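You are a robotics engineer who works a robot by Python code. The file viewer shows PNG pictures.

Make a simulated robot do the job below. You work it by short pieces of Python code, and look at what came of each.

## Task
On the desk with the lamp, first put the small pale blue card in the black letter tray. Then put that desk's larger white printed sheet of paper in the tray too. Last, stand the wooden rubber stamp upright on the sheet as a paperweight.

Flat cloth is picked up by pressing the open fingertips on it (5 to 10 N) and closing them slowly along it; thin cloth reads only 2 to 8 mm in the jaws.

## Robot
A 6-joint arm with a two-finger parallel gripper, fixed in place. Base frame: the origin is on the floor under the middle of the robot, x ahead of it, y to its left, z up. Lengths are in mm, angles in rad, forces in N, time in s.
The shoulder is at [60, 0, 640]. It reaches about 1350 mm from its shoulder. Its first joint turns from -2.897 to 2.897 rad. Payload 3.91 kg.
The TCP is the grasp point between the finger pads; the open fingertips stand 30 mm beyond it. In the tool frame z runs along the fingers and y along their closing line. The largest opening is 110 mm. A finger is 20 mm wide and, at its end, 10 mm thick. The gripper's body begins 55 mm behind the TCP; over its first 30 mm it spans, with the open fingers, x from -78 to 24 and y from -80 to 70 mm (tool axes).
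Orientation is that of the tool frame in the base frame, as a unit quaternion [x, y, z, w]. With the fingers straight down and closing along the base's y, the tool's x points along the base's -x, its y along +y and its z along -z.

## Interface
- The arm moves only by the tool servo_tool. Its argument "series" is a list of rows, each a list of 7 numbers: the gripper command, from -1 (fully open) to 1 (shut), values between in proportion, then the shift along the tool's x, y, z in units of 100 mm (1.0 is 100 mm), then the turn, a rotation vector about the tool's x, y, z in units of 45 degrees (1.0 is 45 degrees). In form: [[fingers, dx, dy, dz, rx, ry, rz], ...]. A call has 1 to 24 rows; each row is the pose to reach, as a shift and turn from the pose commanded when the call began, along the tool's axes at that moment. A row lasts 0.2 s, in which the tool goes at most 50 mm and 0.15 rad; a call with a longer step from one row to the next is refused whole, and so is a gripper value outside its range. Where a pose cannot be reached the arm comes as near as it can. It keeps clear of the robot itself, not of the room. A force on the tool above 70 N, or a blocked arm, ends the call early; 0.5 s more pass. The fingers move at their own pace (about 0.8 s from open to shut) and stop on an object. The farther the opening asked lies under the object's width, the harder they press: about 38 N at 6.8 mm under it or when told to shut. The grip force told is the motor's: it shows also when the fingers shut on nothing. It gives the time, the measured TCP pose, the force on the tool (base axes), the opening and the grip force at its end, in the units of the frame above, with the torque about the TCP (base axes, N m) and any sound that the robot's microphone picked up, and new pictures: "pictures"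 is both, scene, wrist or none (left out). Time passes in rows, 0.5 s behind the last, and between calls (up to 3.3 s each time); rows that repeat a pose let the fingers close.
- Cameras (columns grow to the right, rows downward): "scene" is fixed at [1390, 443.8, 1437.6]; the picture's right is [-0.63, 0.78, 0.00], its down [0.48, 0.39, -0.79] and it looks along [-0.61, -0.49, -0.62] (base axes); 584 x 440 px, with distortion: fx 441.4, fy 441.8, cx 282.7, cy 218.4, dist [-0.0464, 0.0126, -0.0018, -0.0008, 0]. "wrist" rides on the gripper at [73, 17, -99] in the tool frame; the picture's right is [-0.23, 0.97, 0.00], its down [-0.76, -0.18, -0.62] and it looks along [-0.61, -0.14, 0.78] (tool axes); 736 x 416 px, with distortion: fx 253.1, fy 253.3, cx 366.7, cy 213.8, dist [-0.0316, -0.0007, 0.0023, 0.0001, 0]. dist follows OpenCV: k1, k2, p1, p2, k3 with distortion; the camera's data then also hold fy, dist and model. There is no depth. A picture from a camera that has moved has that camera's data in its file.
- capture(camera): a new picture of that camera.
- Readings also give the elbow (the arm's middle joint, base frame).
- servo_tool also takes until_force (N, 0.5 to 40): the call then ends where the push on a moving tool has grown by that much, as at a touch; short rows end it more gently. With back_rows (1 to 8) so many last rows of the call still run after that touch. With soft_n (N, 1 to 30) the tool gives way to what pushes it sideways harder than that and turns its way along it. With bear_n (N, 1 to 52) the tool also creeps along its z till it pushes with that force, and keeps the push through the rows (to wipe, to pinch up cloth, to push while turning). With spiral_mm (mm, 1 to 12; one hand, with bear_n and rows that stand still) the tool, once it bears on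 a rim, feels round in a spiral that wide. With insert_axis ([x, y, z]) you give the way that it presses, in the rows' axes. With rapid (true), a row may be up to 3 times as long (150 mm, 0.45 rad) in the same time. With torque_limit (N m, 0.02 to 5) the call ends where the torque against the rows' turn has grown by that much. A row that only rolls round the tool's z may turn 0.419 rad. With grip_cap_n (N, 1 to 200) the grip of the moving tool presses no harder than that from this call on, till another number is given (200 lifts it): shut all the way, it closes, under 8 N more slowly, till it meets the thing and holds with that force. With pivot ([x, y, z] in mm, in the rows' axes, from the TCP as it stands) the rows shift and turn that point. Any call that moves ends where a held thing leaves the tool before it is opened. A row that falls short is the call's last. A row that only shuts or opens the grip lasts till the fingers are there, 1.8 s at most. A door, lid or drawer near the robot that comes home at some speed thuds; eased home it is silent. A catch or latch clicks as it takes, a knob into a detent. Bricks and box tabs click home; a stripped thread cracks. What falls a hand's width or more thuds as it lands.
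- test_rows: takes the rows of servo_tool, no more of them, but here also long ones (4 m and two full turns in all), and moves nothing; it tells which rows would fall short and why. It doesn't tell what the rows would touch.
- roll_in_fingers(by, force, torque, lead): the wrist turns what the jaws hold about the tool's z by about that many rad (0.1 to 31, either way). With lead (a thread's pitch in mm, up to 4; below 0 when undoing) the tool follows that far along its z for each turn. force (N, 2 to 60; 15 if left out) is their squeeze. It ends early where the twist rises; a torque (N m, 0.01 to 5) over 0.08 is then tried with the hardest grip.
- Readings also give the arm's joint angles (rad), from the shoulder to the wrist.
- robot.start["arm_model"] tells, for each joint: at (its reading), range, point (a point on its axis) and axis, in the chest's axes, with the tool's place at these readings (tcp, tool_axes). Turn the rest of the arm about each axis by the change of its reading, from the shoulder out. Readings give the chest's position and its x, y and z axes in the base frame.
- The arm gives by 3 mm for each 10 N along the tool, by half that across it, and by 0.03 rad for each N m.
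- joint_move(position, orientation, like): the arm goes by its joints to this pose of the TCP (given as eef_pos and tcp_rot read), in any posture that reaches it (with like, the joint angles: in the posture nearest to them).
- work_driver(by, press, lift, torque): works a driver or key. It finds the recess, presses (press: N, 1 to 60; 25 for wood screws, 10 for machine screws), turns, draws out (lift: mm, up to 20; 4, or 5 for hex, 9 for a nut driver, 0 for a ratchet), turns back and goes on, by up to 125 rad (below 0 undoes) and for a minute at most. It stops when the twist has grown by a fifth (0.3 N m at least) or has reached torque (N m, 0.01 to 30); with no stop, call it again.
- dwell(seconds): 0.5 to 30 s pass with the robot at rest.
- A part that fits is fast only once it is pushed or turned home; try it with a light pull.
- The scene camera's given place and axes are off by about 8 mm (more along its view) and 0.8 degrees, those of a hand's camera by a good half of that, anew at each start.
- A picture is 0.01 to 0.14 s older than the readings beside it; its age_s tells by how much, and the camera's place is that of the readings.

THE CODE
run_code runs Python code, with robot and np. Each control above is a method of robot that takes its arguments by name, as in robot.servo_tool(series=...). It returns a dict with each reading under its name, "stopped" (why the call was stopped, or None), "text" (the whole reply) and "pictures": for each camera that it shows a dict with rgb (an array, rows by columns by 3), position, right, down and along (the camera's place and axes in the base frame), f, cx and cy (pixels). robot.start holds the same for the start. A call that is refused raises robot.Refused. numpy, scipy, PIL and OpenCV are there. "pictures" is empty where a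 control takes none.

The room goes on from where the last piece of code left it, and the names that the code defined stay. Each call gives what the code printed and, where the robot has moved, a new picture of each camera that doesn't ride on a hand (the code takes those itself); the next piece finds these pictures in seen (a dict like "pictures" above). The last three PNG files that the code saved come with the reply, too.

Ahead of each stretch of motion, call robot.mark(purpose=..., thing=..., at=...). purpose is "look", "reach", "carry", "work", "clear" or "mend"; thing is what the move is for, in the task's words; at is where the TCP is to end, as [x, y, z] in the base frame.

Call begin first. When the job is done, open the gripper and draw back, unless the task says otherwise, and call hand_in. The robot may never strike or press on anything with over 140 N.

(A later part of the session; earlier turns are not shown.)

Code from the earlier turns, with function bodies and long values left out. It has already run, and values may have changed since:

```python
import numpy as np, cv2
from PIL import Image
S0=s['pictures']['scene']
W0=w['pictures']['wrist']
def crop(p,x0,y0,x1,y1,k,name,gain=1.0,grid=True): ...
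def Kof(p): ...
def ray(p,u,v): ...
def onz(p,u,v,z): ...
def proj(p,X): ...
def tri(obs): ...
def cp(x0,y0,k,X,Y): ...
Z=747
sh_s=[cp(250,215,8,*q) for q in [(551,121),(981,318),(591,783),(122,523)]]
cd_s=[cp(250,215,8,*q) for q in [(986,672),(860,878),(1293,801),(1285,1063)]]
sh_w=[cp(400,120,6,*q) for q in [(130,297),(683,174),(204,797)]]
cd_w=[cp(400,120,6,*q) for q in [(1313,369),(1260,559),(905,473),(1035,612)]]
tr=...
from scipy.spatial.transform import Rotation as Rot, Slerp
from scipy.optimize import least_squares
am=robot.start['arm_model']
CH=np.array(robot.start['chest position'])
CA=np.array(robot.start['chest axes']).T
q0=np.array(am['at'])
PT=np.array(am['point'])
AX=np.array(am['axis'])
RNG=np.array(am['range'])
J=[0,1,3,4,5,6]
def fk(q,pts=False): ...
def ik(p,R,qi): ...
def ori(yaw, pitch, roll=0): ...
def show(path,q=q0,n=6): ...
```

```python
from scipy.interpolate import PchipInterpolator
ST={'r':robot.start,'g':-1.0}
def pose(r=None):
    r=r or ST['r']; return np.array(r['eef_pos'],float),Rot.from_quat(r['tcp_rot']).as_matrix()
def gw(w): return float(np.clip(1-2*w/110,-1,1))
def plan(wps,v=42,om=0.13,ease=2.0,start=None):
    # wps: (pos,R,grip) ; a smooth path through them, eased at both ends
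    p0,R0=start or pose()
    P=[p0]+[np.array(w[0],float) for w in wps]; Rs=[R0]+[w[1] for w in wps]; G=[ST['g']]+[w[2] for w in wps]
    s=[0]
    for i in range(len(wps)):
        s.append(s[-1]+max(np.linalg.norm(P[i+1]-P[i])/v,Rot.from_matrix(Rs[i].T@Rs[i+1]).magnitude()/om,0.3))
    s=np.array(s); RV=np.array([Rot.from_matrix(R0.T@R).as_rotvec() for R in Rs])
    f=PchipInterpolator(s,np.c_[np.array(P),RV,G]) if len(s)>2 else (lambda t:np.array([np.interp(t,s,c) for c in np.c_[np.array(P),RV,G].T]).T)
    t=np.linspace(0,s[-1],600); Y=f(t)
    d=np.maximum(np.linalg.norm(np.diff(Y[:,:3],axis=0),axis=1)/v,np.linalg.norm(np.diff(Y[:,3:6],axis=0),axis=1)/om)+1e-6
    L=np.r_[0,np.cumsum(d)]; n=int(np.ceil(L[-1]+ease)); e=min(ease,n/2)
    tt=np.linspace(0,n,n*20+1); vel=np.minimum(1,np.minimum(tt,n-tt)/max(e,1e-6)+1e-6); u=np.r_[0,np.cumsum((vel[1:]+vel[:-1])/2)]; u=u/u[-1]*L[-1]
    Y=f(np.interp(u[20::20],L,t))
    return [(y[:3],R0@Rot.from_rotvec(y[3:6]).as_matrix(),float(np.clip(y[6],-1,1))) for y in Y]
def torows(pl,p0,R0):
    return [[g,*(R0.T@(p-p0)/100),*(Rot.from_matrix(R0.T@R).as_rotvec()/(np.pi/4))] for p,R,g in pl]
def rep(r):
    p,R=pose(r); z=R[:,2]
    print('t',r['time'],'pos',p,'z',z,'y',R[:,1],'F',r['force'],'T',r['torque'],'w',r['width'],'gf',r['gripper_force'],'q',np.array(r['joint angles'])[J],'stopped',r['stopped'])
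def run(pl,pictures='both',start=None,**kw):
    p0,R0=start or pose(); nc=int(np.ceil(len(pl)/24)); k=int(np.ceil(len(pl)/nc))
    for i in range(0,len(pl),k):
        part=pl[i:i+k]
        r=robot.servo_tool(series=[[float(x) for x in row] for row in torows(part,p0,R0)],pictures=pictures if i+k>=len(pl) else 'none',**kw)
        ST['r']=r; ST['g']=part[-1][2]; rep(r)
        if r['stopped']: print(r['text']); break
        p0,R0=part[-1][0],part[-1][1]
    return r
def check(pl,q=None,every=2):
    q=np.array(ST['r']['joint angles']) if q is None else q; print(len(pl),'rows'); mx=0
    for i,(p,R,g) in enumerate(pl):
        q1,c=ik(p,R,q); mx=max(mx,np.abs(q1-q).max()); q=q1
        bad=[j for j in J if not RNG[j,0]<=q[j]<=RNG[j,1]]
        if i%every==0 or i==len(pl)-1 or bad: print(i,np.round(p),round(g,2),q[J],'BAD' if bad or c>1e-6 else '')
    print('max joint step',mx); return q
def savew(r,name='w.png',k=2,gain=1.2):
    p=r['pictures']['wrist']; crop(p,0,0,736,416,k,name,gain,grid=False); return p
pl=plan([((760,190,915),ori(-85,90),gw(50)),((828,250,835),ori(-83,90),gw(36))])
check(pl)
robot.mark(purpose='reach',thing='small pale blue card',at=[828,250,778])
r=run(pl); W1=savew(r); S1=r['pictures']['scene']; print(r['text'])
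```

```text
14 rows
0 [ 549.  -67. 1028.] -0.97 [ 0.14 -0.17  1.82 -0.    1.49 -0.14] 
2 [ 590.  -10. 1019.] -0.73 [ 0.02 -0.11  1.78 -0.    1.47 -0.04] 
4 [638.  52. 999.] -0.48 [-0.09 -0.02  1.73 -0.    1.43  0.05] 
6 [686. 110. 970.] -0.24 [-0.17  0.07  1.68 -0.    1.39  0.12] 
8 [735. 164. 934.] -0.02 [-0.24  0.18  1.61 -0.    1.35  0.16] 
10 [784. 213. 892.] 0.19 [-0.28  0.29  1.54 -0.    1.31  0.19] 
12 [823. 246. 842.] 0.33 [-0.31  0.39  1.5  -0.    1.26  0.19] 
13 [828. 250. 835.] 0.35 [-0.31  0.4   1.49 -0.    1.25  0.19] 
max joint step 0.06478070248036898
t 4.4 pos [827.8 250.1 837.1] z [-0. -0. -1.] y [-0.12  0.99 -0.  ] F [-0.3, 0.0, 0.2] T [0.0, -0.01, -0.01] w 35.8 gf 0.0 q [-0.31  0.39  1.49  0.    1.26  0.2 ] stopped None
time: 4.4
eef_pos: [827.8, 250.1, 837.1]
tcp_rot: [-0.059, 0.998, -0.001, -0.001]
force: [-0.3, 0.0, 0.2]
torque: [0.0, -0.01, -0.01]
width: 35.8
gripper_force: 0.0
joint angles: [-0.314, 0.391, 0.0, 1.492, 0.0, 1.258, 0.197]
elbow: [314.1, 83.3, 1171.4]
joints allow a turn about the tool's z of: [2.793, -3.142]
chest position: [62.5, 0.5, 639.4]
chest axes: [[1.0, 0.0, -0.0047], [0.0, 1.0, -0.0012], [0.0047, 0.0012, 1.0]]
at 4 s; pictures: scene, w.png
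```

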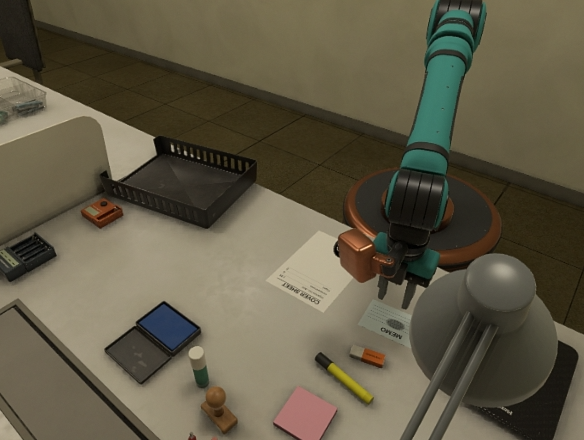

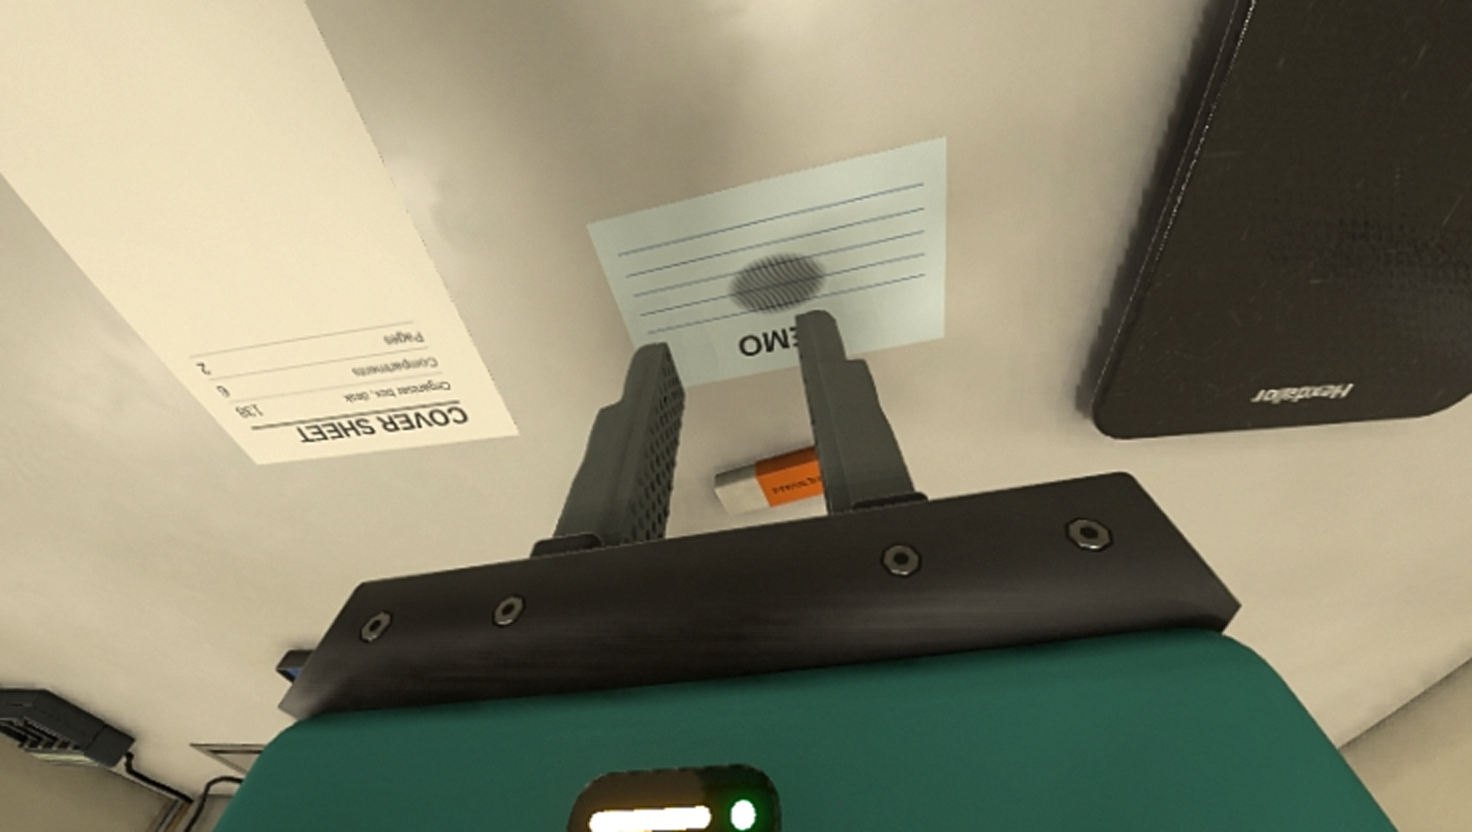

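```python
def w2(u,v): return (u/2-.25,v/2-.25)
c1=[w2(586,224),w2(946,136),w2(944,337)]
for z in (743,747,751):
    C=[onz(W1,*q,z) for q in c1]; print(z,C,np.linalg.norm(C[1]-C[0]),np.linalg.norm(C[2]-C[1]))
print(tri([(W1,*c1[1]),(W0,*cd_w[0])]),tri([(W1,*c1[2]),(W0,*cd_w[1])]),tri([(W1,*c1[0]),(S0,*cd_s[0])]))
print([onz(W1,*q,747) for q in (w2(258,465),w2(519,435))], tri([(W1,*w2(258,465)),(S0,*sh_s[3])]),tri([(W1,*w2(519,435)),(S0,*sh_s[2])]))
print('scale',onz(W1,*w2(1092,420),757),onz(W1,*w2(1235,0),757))
p,R=pose()
print(proj(W1,[p+R@np.array([sx*10,sy*17.9,30]) for sx in (1,-1) for sy in (1,-1)])*2)
crop(W1,280,50,490,270,6,'a.png',1.3)
```

```text
743 [array([803.73, 198.13, 743.  ]), array([788.46, 326.86, 743.  ]), array([866.03, 336.53, 743.  ])] 129.62407703294494 78.16504473278957
747 [array([802.7, 199.4, 747. ]), array([787.75, 325.45, 747.  ]), array([863.7 , 334.92, 747.  ])] 126.92918977654274 76.53999182774189
751 [array([801.67, 200.67, 751.  ]), array([787.04, 324.04, 751.  ]), array([861.38, 333.31, 751.  ])] 124.23430252014059 74.9149389226943
(array([786.45, 323.25, 753.62]), [0.2, 0.2]) (array([859.24, 331.35, 755.35]), [0.4, 0.4]) (array([801.25, 204.77, 751.15]), [3.9, 3.9])
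[array([899.09,  -6.76, 747.  ]), array([895.27, 138.64, 747.  ])] (array([897.38,  -1.47, 748.86]), [1.7, 1.7]) (array([892.25, 145.25, 749.81]), [4.1, 4.1])
scale [907.22 403.97 757.  ] [757.3  399.52 757.  ]
[[786.45 309.18]
 [661.54 335.76]
 [797.52 369.9 ]
 [681.82 392.5 ]]
at 4 s; pictures: a.png
```

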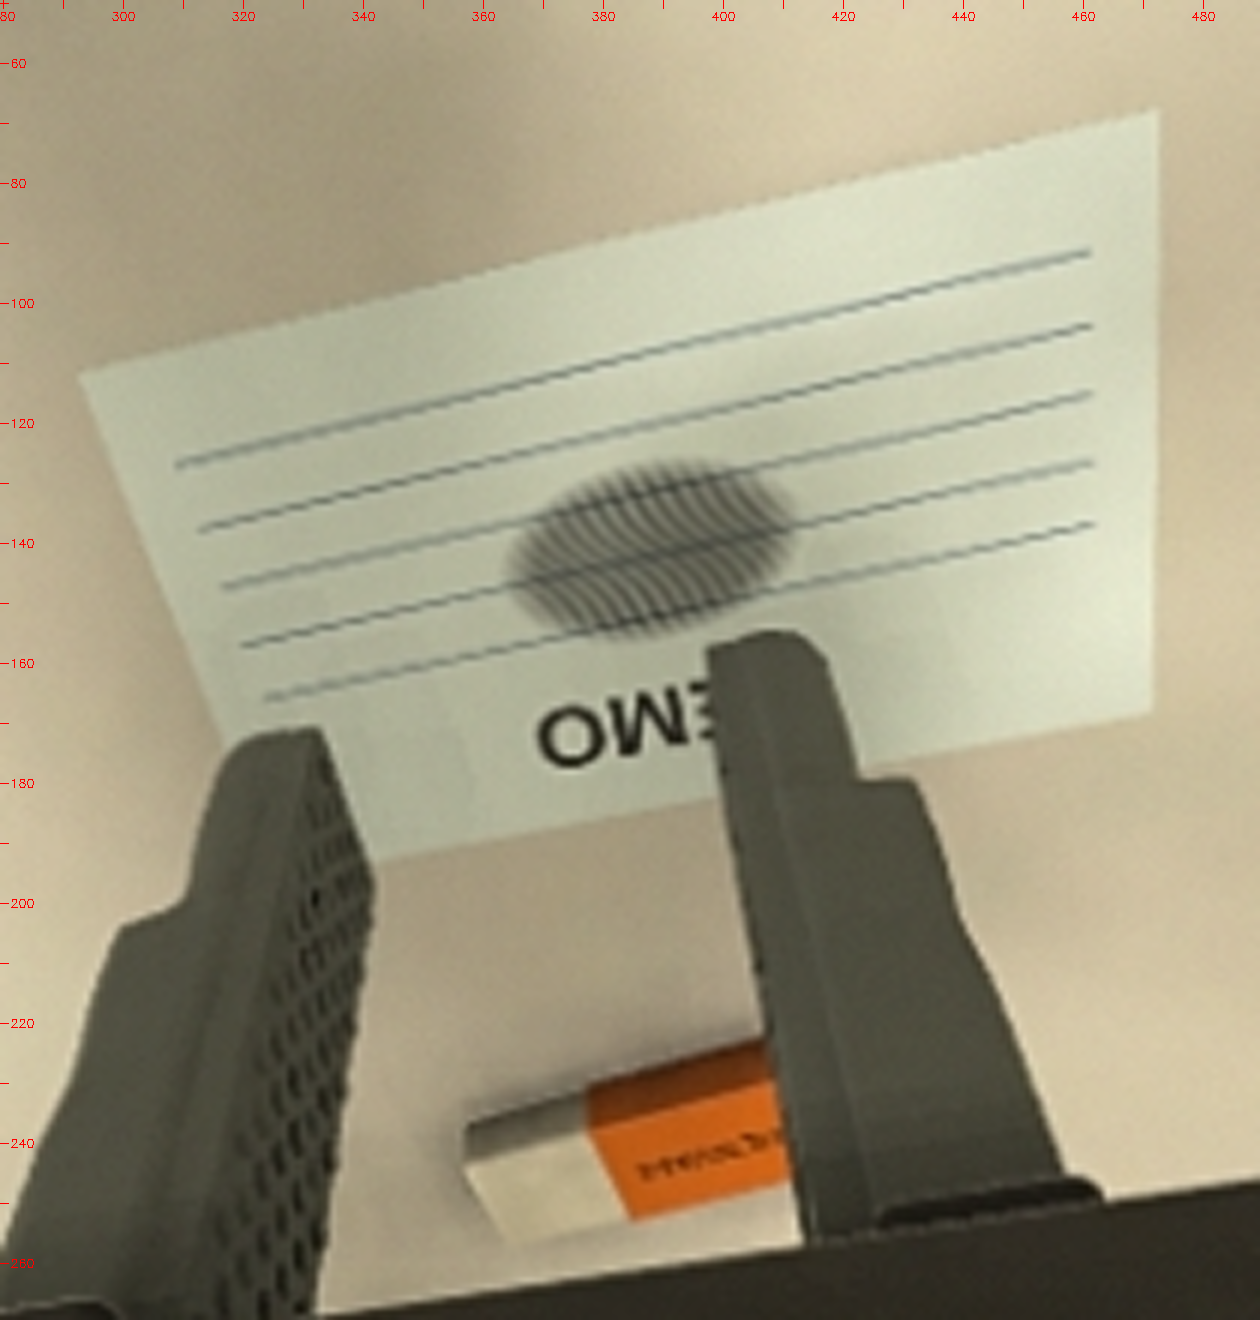

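```python
Rc=ori(-83.2,90)
pl=plan([((835.5,246,788),Rc,gw(36))],v=25)
r=run(pl,pictures='none')
p,R=pl[-1][0],pl[-1][1]
pl=[(p+np.array([0,0,-1.6*(i+1)]),R,gw(36)) for i in range(14)]
r=run(pl,start=(p,R),until_force=2.5); W2=savew(r)
```

```text
t 5.5 pos [834.1 245.4 789.1] z [-0.  0. -1.] y [-0.12  0.99  0.  ] F [-0.4, -0.3, 0.7] T [0.01, 0.01, 0.01] w 35.8 gf 0.1 q [-0.3   0.42  1.54  0.    1.18  0.19] stopped None
t 7.2 pos [835.5 245.2 781.6] z [-0.  0. -1.] y [-0.12  0.99  0.  ] F [-0.1, 0.3, 1.9] T [-0.03, -0.01, 0.02] w 35.8 gf 0.0 q [-0.3   0.42  1.55  0.    1.17  0.19] stopped stopped in row 6: the force on the tool changed by as much as was asked; the commanded pose now lies on the row's line, as far along as the tool got
time: 7.2
eef_pos: [835.5, 245.2, 781.6]
tcp_rot: [-0.059, 0.998, 0.001, 0.0]
force: [-0.1, 0.3, 1.9]
torque: [-0.03, -0.01, 0.02]
width: 35.8
gripper_force: 0.0
joint angles: [-0.305, 0.424, 0.0, 1.546, 0.002, 1.166, 0.187]
elbow: [331.7, 85.0, 1161.2]
joints allow a turn about the tool's z of: [2.793, -3.142]
chest position: [62.5, 0.4, 639.4]
chest axes: [[1.0, 0.0, -0.0046], [0.0, 1.0, -0.0012], [0.0046, 0.0012, 1.0]]
stopped in row 6: the force on the tool changed by as much as was asked; the commanded pose now lies on the row's line, as far along as the tool got
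at 7 s; pictures: scene, w.png
```

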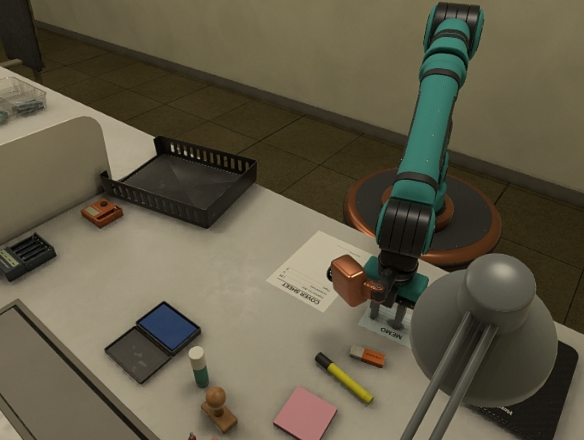

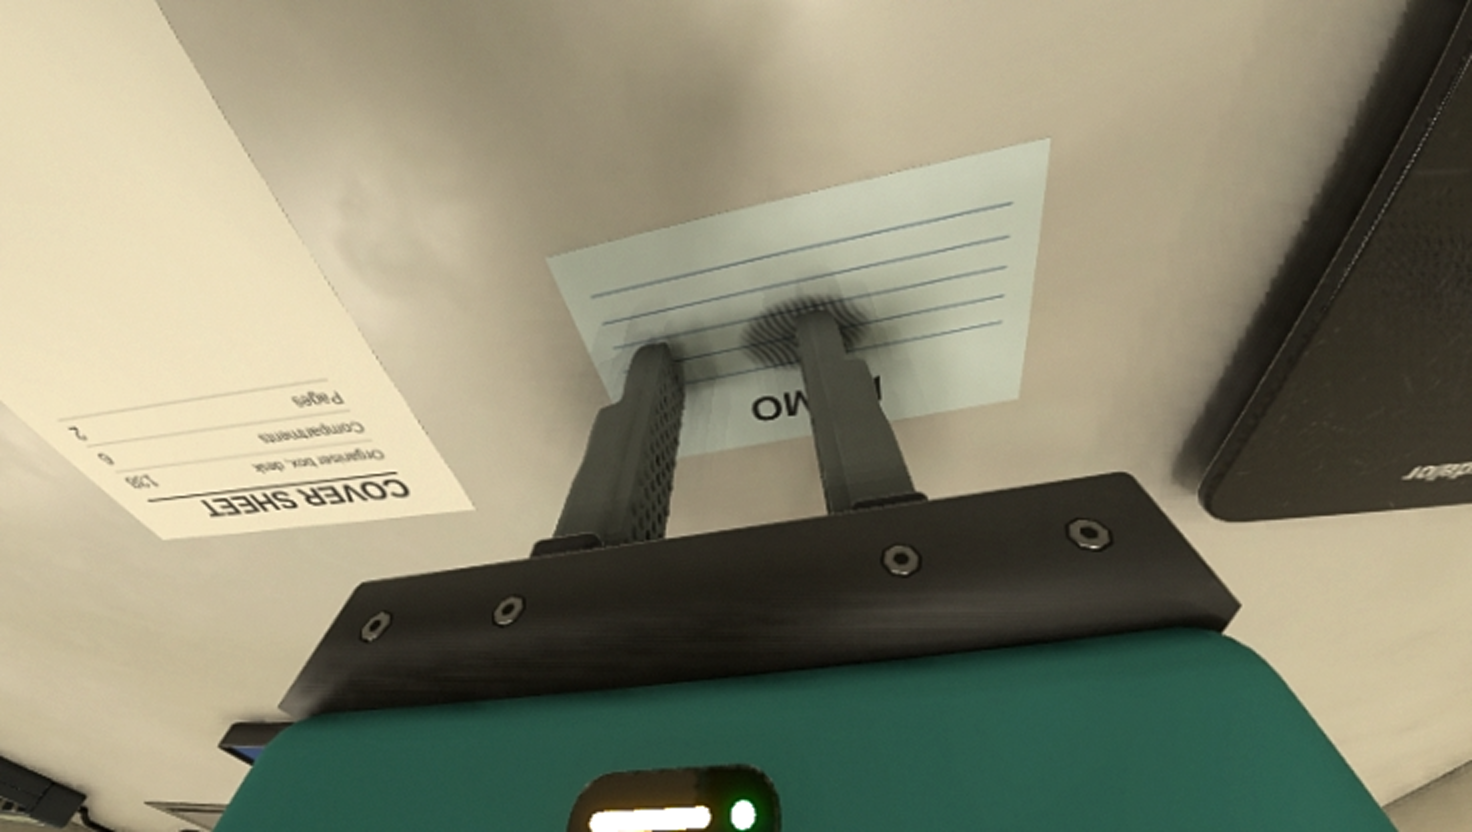

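```python
Z=751.0
p,R=pose()
pl=plan([((676,250,p[2]),ori(0,90),gw(36))],v=12,om=0.085,ease=3)
print(len(pl))
robot.mark(purpose='work',thing='small pale blue card',at=[676,250,781])
r=run(pl,bear_n=4); W3=savew(r); S3=r['pictures']['scene']; print(r['text'])
```

```text
21
t 11.9 pos [676.  249.7 781.2] z [ 0. -0. -1.] y [-1. -0.  0.] F [1.3, 0.4, 5.4] T [0.05, 0.0, 0.03] w 35.8 gf 0.0 q [-0.39  0.19  1.88 -0.01  1.06 -1.18] stopped None
time: 11.9
eef_pos: [676.0, 249.7, 781.2]
tcp_rot: [0.708, -0.706, 0.001, 0.001]
force: [1.3, 0.4, 5.4]
torque: [0.05, 0.0, 0.03]
width: 35.8
gripper_force: 0.0
joint angles: [-0.387, 0.194, 0.0, 1.881, -0.005, 1.065, -1.183]
elbow: [208.9, 60.1, 1210.6]
joints allow a turn about the tool's z of: [4.189, -1.745]
chest position: [63.4, 1.8, 639.1]
chest axes: [[1.0, 0.0, -0.0034], [0.0, 1.0, -0.001], [0.0034, 0.001, 1.0]]
at 12 s; pictures: scene, w.png
```

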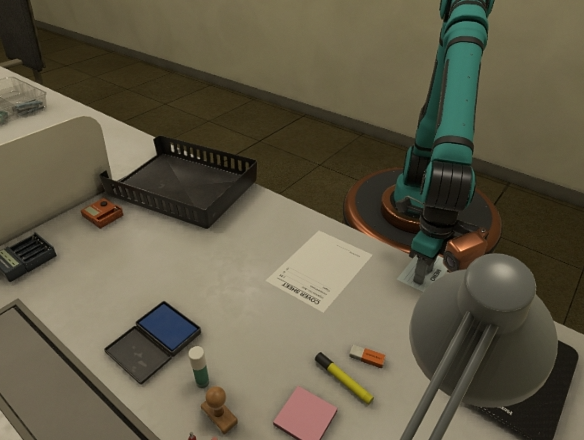

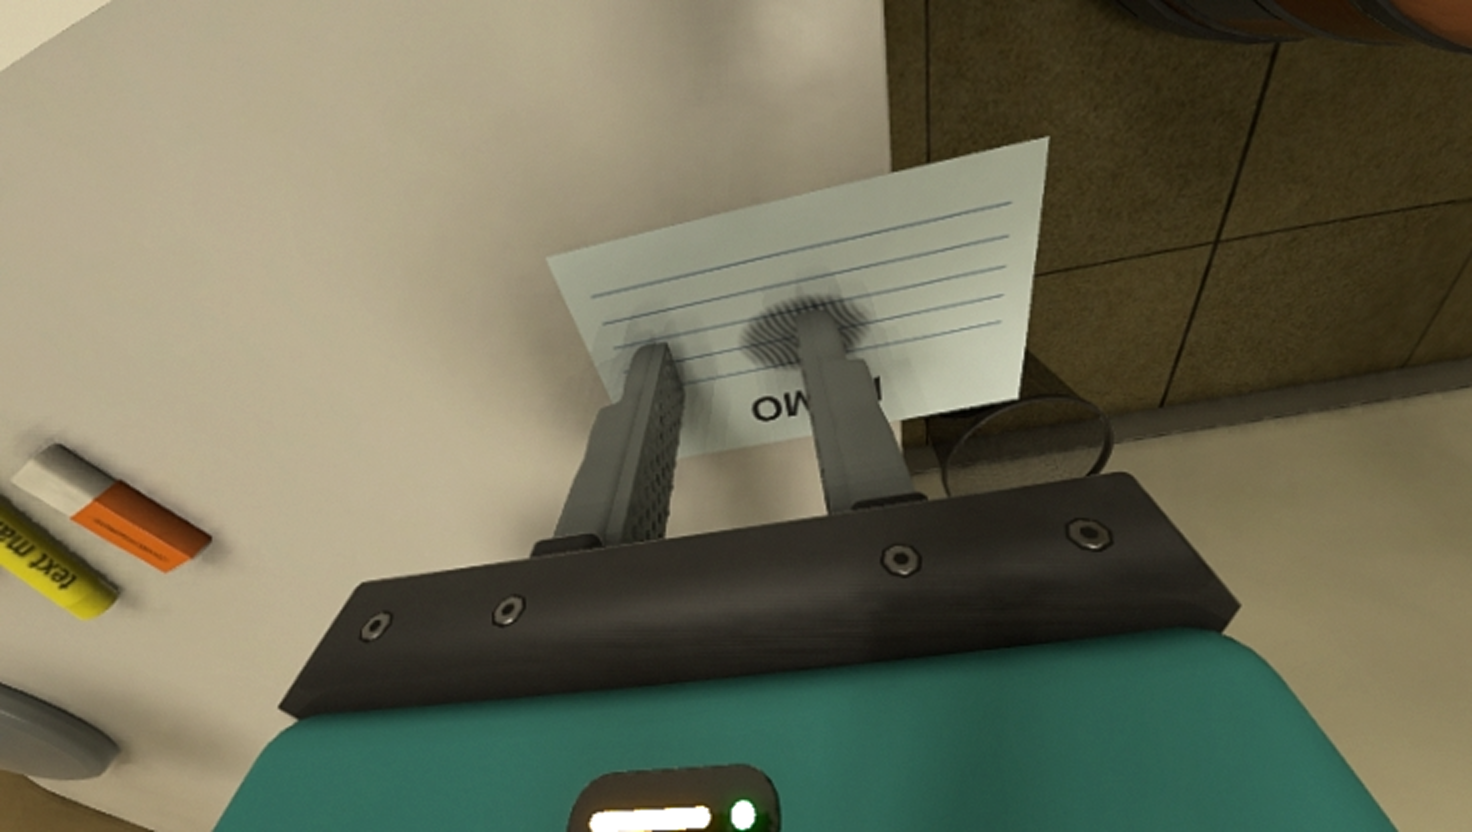

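```python
def adj(p,x):
    B=np.stack([p['right'],p['down'],p['along']],1); U,_,Vt=np.linalg.svd(B); B=U@Vt
    B2=B@Rot.from_rotvec(x[3:6]).as_matrix(); q=dict(p)
    q['position']=np.array(p['position'])+B@x[:3]; q['right'],q['down'],q['along']=B2[:,0],B2[:,1],B2[:,2]; return q
pts={ 'c0':[('w',W1,cp(280,50,6,78,373)),('w',W2,w2(546,258)),('s',S0,cd_s[0])],
 'c1':[('w',W1,cp(280,50,6,1160,106)),('w',W2,w2(1050,138)),('w',W0,cd_w[0])],
 'c2':[('w',W1,cp(280,50,6,1152,711)),('w',W2,w2(1018,398)),('w',W0,cd_w[1])],
 's0':[('s',S0,sh_s[0]),('w',W0,sh_w[0])],'s1':[('s',S0,sh_s[1]),('w',W0,sh_w[1])],
 's2':[('s',S0,sh_s[2]),('w',W1,w2(519,435)),('w',W2,w2(474,509))],'s3':[('s',S0,sh_s[3]),('w',W1,w2(258,465)),('w',W2,w2(163,539))]}
names=list(pts); X0=np.array([onz(v[0][1],*v[0][2],Z)[:2] for v in pts.values()])
edge=[('s',S0,cp(250,215,8,598,0)),('s',S0,cp(250,215,8,1440,393)),('s',S0,cp(85,120,8,1520,582)),('w',W0,w2(1100,218)),('w',W0,w2(560,331)),('w',W0,cp(400,120,6,0,117)),('w',W3,w2(883,2)),('w',W3,w2(891,170)),('w',W3,w2(902,440))]
p1,R1=np.array([827.8,250.1,837.1]),Rot.from_quat([-0.059,0.998,-0.001,-0.001]).as_matrix()
tips=[('w',W1,cp(280,50,6,706,648),p1+R1@[10,17.9,30]),('w',W1,cp(280,50,6,322,728),p1+R1@[10,-17.9,30]),('w',W1,cp(280,50,6,376,880),p1+R1@[-10,-17.9,30]),
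 ('w',W0,cp(400,120,6,389,147),np.array([533.2,-20.5,998.6])),('w',W0,cp(400,120,6,391,338),np.array([553.2,-20.5,998.6])),
 ('s',S0,cp(270,0,9,422,930),np.array([543.2,-135.6,998.6])),('s',S0,cp(270,0,9,812,1050),np.array([543.2,-15.6,998.6]))]
def res(x):
    o={'w':x[:6],'s':x[6:12]}; X=x[14:].reshape(-1,2); e=[]
    for i,n in enumerate(names):
        for c,p,uv in pts[n]: e+=list((proj(adj(p,o[c]),[*X[i],Z])[0]-uv)/0.6)
    for c,p,uv,P in tips: e+=list((proj(adj(p,o[c]),P)[0]-uv)/1.5)
    for c,p,uv in edge:
        P=onz(adj(p,o[c]),*uv,Z); e.append((P[0]-x[12]-x[13]*P[1])/1.5)
    e+=list(x[:3]/3)+list(x[3:6]/0.007)+list(x[6:9]/6)+list(x[9:12]/0.012)
    return np.array(e)
sol=least_squares(res,np.r_[np.zeros(12),632,0,X0.ravel()],x_scale='jac'); OW,OS=sol.x[:6],sol.x[6:12]
np.set_printoptions(precision=3); print(OW,OS,sol.x[12:14],sol.cost); np.set_printoptions(precision=2)
PX=dict(zip(names,sol.x[14:].reshape(-1,2))); print(PX); print(np.round(res(sol.x),1))
aw=lambda p:adj(p,OW); as_=lambda p:adj(p,OS)
print('card now',[onz(aw(W3),*q,Z) for q in (w2(546,257),w2(1050,136),w2(1018,398))],'edge',[onz(aw(W3),*q,Z) for q in (w2(883,2),w2(891,170),w2(902,440))])
for h in (55,60,65): print('tray top',h,[onz(as_(S0),*cp(85,120,8,*q),Z+h) for q in [(1373,322),(968,720),(115,437),(590,126)]])
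print('tray bot',[onz(as_(S0),*cp(85,120,8,*q),Z) for q in [(1368,500),(983,872),(165,590)]])
print(tri([(as_(S0),*cp(85,120,8,590,126)),(aw(W0),*cp(80,140,5,130,543))]),tri([(as_(S0),*cp(85,120,8,547,155)),(aw(W0),*cp(80,140,5,193,590))]),tri([(as_(S0),*cp(85,120,8,1373,322)),(aw(W0),*cp(80,140,5,803,210))]))
```

```text
[-0.966 -0.291 -2.605 -0.    -0.004 -0.005] [-3.182  0.461  4.09   0.008 -0.003  0.003] [627.829   0.004] 11.818604419879543
{'c0': array([800.27, 198.38]), 'c1': array([784.95, 322.96]), 'c2': array([859.72, 332.23]), 's0': array([686.4 , -17.96]), 's1': array([681.74, 129.66]), 's2': array([891.64, 138.08]), 's3': array([896.73,  -7.85])}
[ 1.  -0.1 -0.7 -0.  -0.4  0.6  0.7  0.1 -0.6 -0.2  0.1  0.   0.8 -0.2
 -0.6  0.2 -0.  -0.3 -0.3  0.2  0.1 -0.2 -0.  -0.2  0.1  0.1 -0.8 -0.8
 -0.  -1.   0.4  0.7  1.1  0.8 -0.5 -0.4 -0.1  1.1 -0.9 -0.9  0.8 -1.3
  1.2  0.4 -0.6  0.6 -0.8  0.3  0.4 -0.  -0.1 -0.2 -0.8  0.5  0.8 -0.4
  0.1 -0.5  0.3  0.3 -0.2 -0.3 -0.1 -0.9 -0.1 -0.6 -0.7 -0.5  0.1  0.7
  0.6 -0.3  0.3]
card now [array([718.13, 209.22, 751.  ]), array([592.97, 208.12, 751.  ]), array([592.44, 283.32, 751.  ])] edge [array([629.1 , 175.73, 751.  ]), array([629.11, 207.96, 751.  ]), array([628.81, 293.  , 751.  ])]
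tray top 55 [array([ 597.5 , -295.86,  806.  ]), array([ 847.79, -235.96,  806.  ]), array([ 916.9 , -579.55,  806.  ]), array([ 672.94, -632.75,  806.  ])]
tray top 60 [array([ 603.8 , -290.02,  811.  ]), array([ 852.1 , -230.59,  811.  ]), array([ 920.66, -571.44,  811.  ]), array([ 678.64, -624.22,  811.  ])]
tray top 65 [array([ 610.1 , -284.17,  816.  ]), array([ 856.41, -225.22,  816.  ]), array([ 924.42, -563.34,  816.  ]), array([ 684.34, -615.69,  816.  ])]
tray bot [array([ 622.08, -279.52,  751.  ]), array([ 851.74, -234.05,  751.  ]), array([ 921.21, -567.47,  751.  ])]
(array([ 682.64, -617.46,  813.08]), [1.6, 1.6]) (array([ 708.52, -610.58,  814.46]), [0.9, 0.9]) (array([ 610.61, -282.99,  816.05]), [0.8, 0.8])
at 12 s; pictures: none, as the robot has not moved
```

```python
def tip(T,yaw,pitch,w):
    R=ori(yaw,pitch); return (np.array(T,float)-30*R[:,2],R,gw(w) if w>0 else 1.0)
def tiprep(pl,every=1):
    for i,(p,R,g) in enumerate(pl):
        h=(1-g)*27.5
        if i%every==0: print(i,'lower in',np.round(p+R@[0,h,30]),'lower out',np.round(p+R@[0,h+10,30]),'upper in',np.round(p+R@[0,-h,30]),'body',np.round(p+R@[0,70,-55]))
pl=plan([tip((673,250,772),0,88,36),tip((622,247,800),0,55,46),tip((584,246,779),0,24,54),tip((590,246,765),0,12,54)],v=25,om=0.09)
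check(pl); tiprep(pl)
print(robot.test_rows(series=[[float(x) for x in row] for row in torows(pl+[tip((619,246,765),0,8,54)],*pose())])['text'])
```

```text
18 rows
0 [675. 250. 787.] 0.35 [-0.39  0.19  1.87 -0.01  1.07 -1.18] 
2 [660. 250. 812.] 0.33 [-0.41  0.12  1.92 -0.06  0.98 -1.13] 
4 [639. 249. 820.] 0.27 [-0.45  0.04  2.02 -0.18  0.81 -1.02] 
6 [618. 248. 824.] 0.21 [-0.49 -0.03  2.12 -0.37  0.65 -0.83] 
8 [600. 247. 824.] 0.15 [-0.54 -0.09  2.22 -0.67  0.53 -0.53] 
10 [579. 246. 816.] 0.09 [-0.59 -0.13  2.32 -1.14  0.47 -0.05] 
12 [562. 246. 803.] 0.03 [-0.64 -0.14  2.42 -1.65  0.53  0.47] 
14 [557. 246. 788.] 0.02 [-0.67 -0.1   2.49 -2.02  0.69  0.85] 
16 [560. 246. 774.] 0.02 [-0.68 -0.03  2.54 -2.23  0.89  1.07] 
17 [561. 246. 771.] 0.02 [-0.68 -0.02  2.55 -2.25  0.92  1.09] 
max joint step 0.2726641370840709
0 lower in [657. 250. 757.] lower out [647. 250. 757.] upper in [693. 250. 757.] body [605. 250. 842.]
1 lower in [654. 250. 773.] lower out [644. 250. 772.] upper in [690. 250. 774.] body [598. 250. 855.]
2 lower in [646. 250. 779.] lower out [636. 250. 778.] upper in [682. 250. 784.] body [583. 250. 857.]
3 lower in [637. 249. 783.] lower out [628. 249. 781.] upper in [675. 249. 792.] body [569. 249. 855.]
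4 lower in [629. 249. 785.] lower out [619. 249. 782.] upper in [667. 249. 797.] body [555. 249. 851.]
5 lower in [621. 248. 786.] lower out [611. 248. 783.] upper in [659. 248. 803.] body [543. 248. 846.]
6 lower in [613. 248. 787.] lower out [604. 248. 782.] upper in [652. 248. 807.] body [531. 248. 840.]
7 lower in [606. 247. 787.] lower out [598. 247. 782.] upper in [644. 247. 812.] body [520. 247. 833.]
8 lower in [600. 247. 786.] lower out [592. 247. 780.] upper in [637. 247. 815.] body [511. 247. 825.]
9 lower in [592. 247. 783.] lower out [585. 247. 776.] upper in [628. 247. 816.] body [501. 247. 814.]
10 lower in [584. 246. 778.] lower out [578. 246. 770.] upper in [618. 246. 815.] body [491. 246. 801.]
11 lower in [578. 246. 771.] lower out [572. 246. 763.] upper in [609. 246. 813.] body [483. 246. 787.]
12 lower in [573. 246. 764.] lower out [568. 246. 756.] upper in [602. 246. 809.] body [478. 246. 773.]
13 lower in [572. 246. 758.] lower out [567. 246. 749.] upper in [596. 246. 806.] body [477. 246. 758.]
14 lower in [574. 246. 752.] lower out [571. 246. 743.] upper in [595. 246. 802.] body [479. 246. 744.]
15 lower in [578. 246. 746.] lower out [575. 246. 736.] upper in [594. 246. 797.] body [485. 246. 729.]
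16 lower in [583. 246. 740.] lower out [580. 246. 731.] upper in [595. 246. 793.] body [490. 246. 718.]
17 lower in [584. 246. 739.] lower out [582. 246. 729.] upper in [596. 246. 791.] body [492. 246. 714.]
every row is in reach
at 12 s; pictures: scene
```

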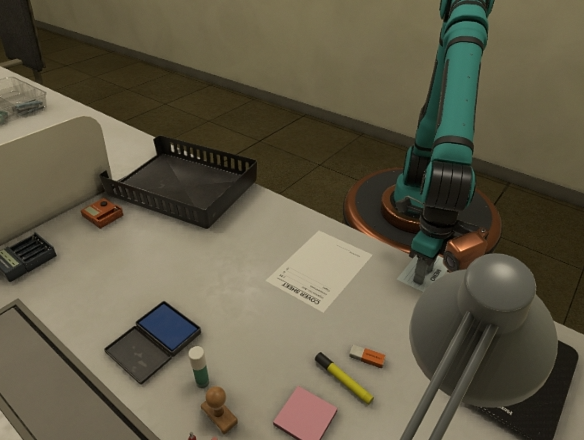

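```python
robot.mark(purpose='reach',thing='small pale blue card',at=[589,246,769])
r=run(pl); W4=savew(r); S4=r['pictures']['scene']
Wc=aw(W4); print(proj(Wc,[[592.97,208.12,Z],[592.44,283.32,Z],[718.13,209.22,Z],[718,284,Z],[629,208,Z],[629,284,Z]])*2)
```

```text
t 15.8 pos [561.2 245.5 770.8] z [ 0.98  0.   -0.21] y [-0.21  0.   -0.98] F [-0.1, -0.3, -0.4] T [0.0, 0.0, -0.02] w 52.9 gf 0.1 q [-0.69 -0.02  2.55 -2.25  0.92  1.09] stopped None
[[752.47 208.74]
 [797.52 431.33]
 [690.68 149.7 ]
 [728.69 298.05]
 [726.26 182.5 ]
 [770.69 379.82]]
at 16 s; pictures: scene, w.png
```

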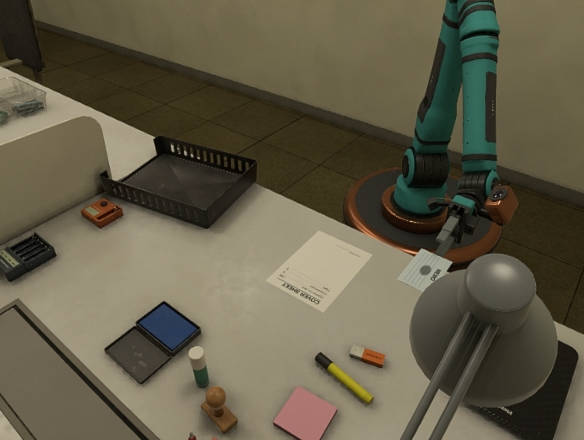

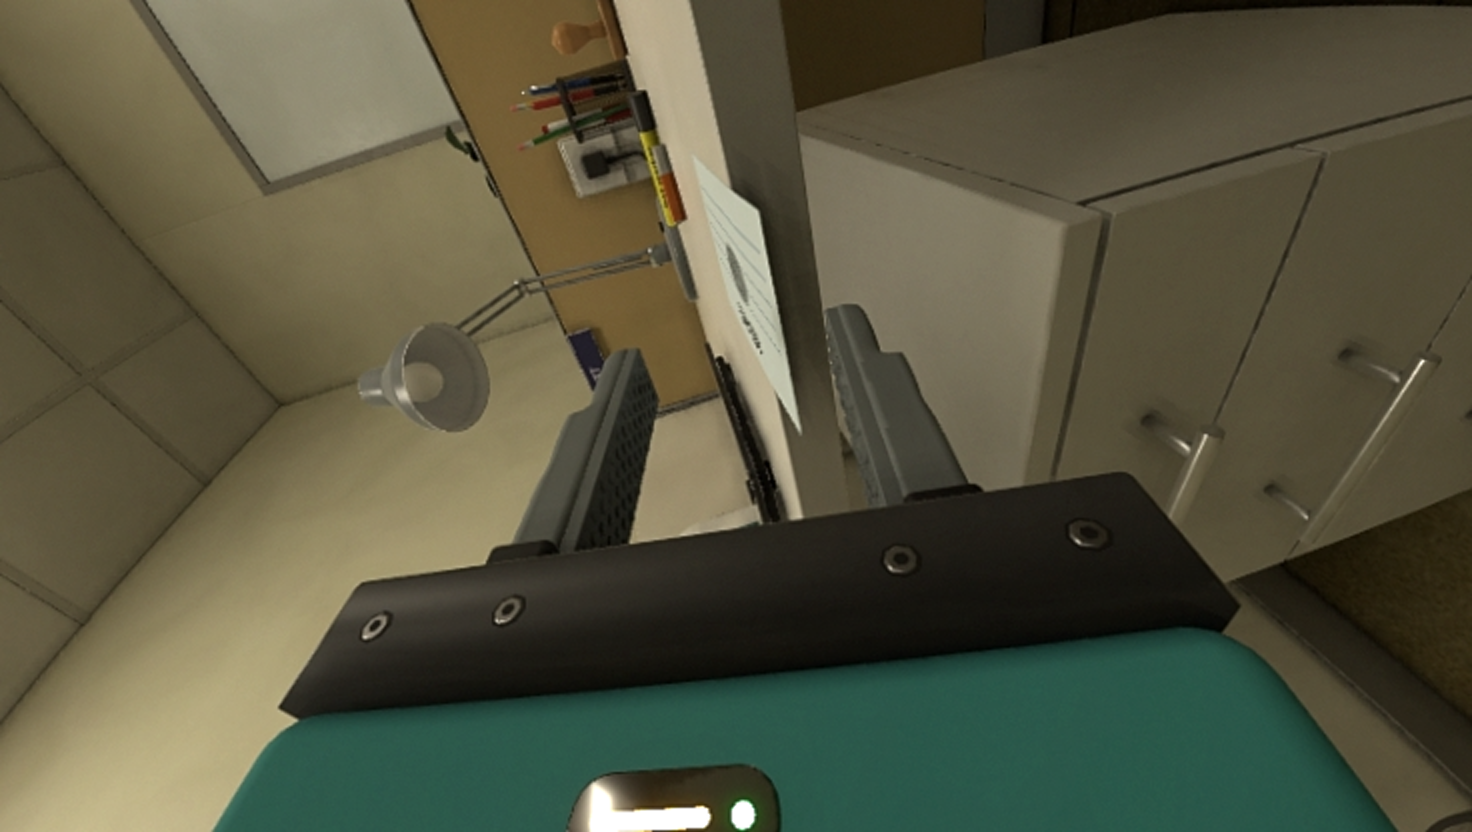

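```python
pl=plan([tip((618.5,246,764),0,7.5,54)],v=10,om=0.05,ease=1.5)
pl+=[tip((618.5,246,764),0,7.5,w) for w in (42,30,18,8,0,0)]
r=run(pl,grip_cap_n=20); W5=savew(r); print(r['text'])
crop(r['pictures']['scene'],360,180,520,320,6,'a.png',1.3)
```

```text
t 20.6 pos [586.8 246.1 767.1] z [ 0.99  0.   -0.13] y [-0.13 -0.   -0.99] F [0.3, -0.2, 0.4] T [0.01, 0.01, 0.04] w 1.8 gf 18.4 q [-0.65  0.04  2.53 -2.35  1.    1.17] stopped None
time: 20.6
eef_pos: [586.8, 246.1, 767.1]
tcp_rot: [0.534, -0.531, 0.465, -0.465]
force: [0.3, -0.2, 0.4]
mean force: [0.0, -0.04, 0.01]
torque: [0.01, 0.01, 0.04]
width: 1.8
gripper_force: 18.4
joint angles: [-0.651, 0.04, 0.0, 2.527, -2.351, 1.0, 1.171]
elbow: [116.9, 41.5, 1230.9]
joints allow a turn about the tool's z of: [1.745, -4.189]
chest position: [61.9, 0.7, 639.9]
chest axes: [[1.0, 0.0, -0.0024], [0.0, 1.0, -0.001], [0.0024, 0.001, 1.0]]
at 21 s; pictures: scene, w.png, a.png
```

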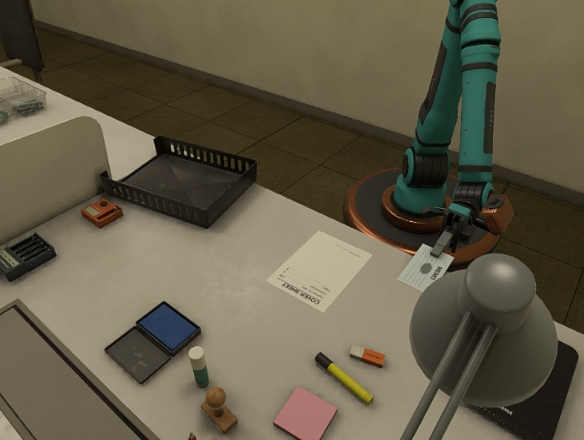

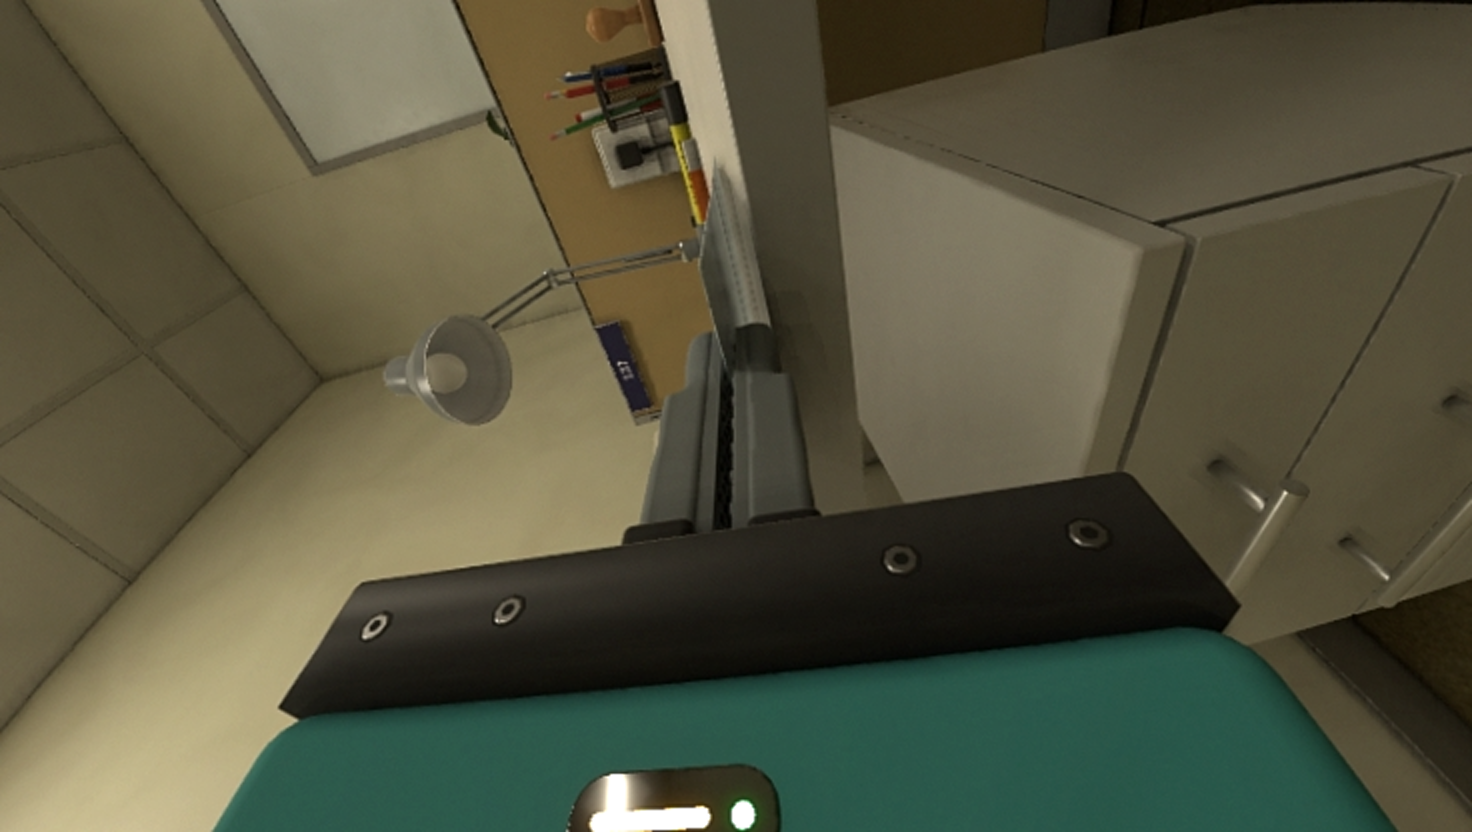

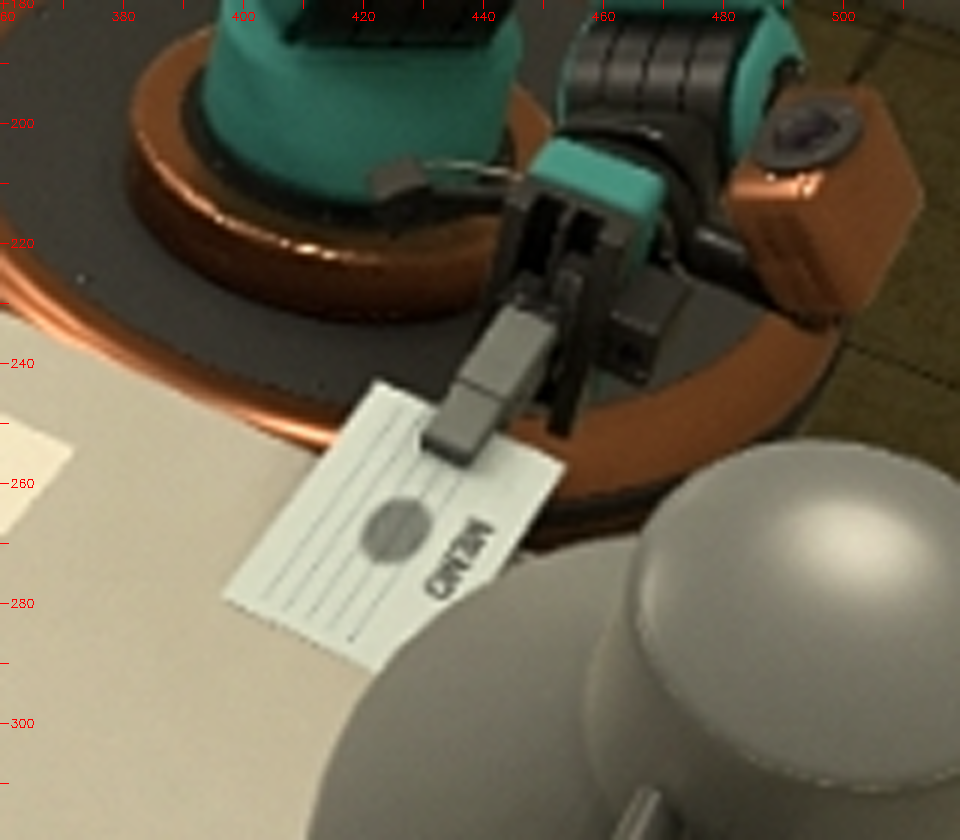

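```python
TC=np.array([769,-422.]); TU=np.array([0.207,-0.978]); TV=np.array([0.978,0.207]); TY=-78
def tr(s,z,v=0): return (*(TC+s*TU+v*TV),z)
pl=plan([tip((624,240,805),-2,13,0),tip((690,10,890),-36,26,0),tip((738,-285,908),-70,33,0),tip(tr(-12,850),TY,35,0)],v=42,om=0.1,ease=3)
check(pl)
for p,R,g in pl[::2]: print('card end',np.round(p+R@[0,0,133]),'body',np.round(p+R@[0,70,-55]))
print(robot.test_rows(series=[[float(x) for x in row] for row in torows(pl,*pose())][:24])['text'])
```

```text
21 rows
0 [588. 246. 774.] 1.0 [-0.65  0.03  2.52 -2.33  0.97  1.15] 
2 [600. 235. 824.] 1.0 [-0.62 -0.07  2.44 -2.1   0.79  0.9 ] 
4 [623. 179. 864.] 1.0 [-0.54 -0.11  2.35 -1.79  0.74  0.62] 
6 [646. 106. 888.] 1.0 [-0.42 -0.12  2.28 -1.59  0.76  0.44] 
8 [668.  28. 903.] 1.0 [-0.29 -0.1   2.22 -1.44  0.8   0.33] 
10 [687. -53. 913.] 1.0 [-0.15 -0.06  2.14 -1.34  0.84  0.26] 
12 [ 703. -135.  920.] 1.0 [-0.02 -0.01  2.06 -1.26  0.88  0.21] 
14 [ 720. -217.  924.] 1.0 [ 0.1   0.06  1.97 -1.19  0.92  0.17] 
16 [ 738. -298.  918.] 1.0 [ 0.21  0.14  1.87 -1.15  0.92  0.13] 
18 [ 755. -364.  882.] 1.0 [ 0.3   0.23  1.82 -1.15  0.9   0.16] 
20 [ 761. -386.  867.] 1.0 [ 0.32  0.26  1.8  -1.16  0.88  0.17] 
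max joint step 0.16959507215883507
card end [719. 246. 754.] body [523. 246. 713.]
card end [728. 227. 791.] body [529. 240. 770.]
card end [745. 149. 819.] body [550. 197. 817.]
card end [757.  56. 835.] body [575. 139. 845.]
card end [765. -42. 845.] body [603.  75. 864.]
card end [ 767. -138.  850.] body [631.   6. 877.]
card end [ 766. -231.  852.] body [658. -65. 887.]
card end [ 765. -320.  853.] body [ 686. -140.  894.]
card end [ 771. -404.  844.] body [ 713. -217.  890.]
card end [ 780. -470.  807.] body [ 736. -281.  856.]
card end [ 784. -493.  791.] body [ 744. -303.  841.]
every row is in reach
at 21 s; pictures: scene
```

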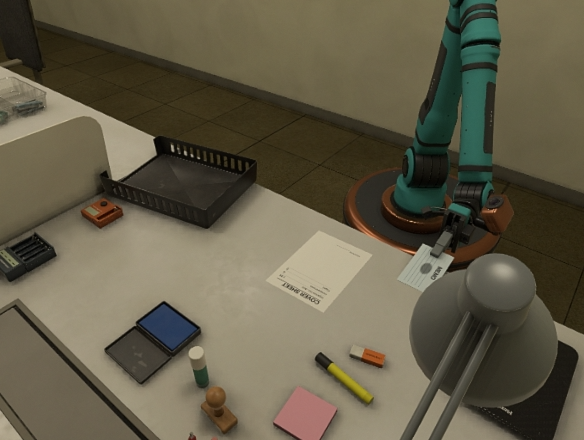

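```python
robot.mark(purpose='carry',thing='small pale blue card',at=[762,-390,832])
r=run(pl); W6=savew(r,gain=1.6); S6=r['pictures']['scene']
crop(S6,85,70,285,240,6,'a.png',1.8)
```

```text
t 26.0 pos [ 758.5 -386.   866.1] z [ 0.17 -0.8  -0.58] y [-0.12  0.56 -0.82] F [-0.3, -0.3, 0.6] T [0.02, 0.04, 0.03] w 1.8 gf 19.3 q [ 0.32  0.25  1.81 -1.16  0.88  0.17] stopped None
at 26 s; pictures: scene, w.png, a.png
```

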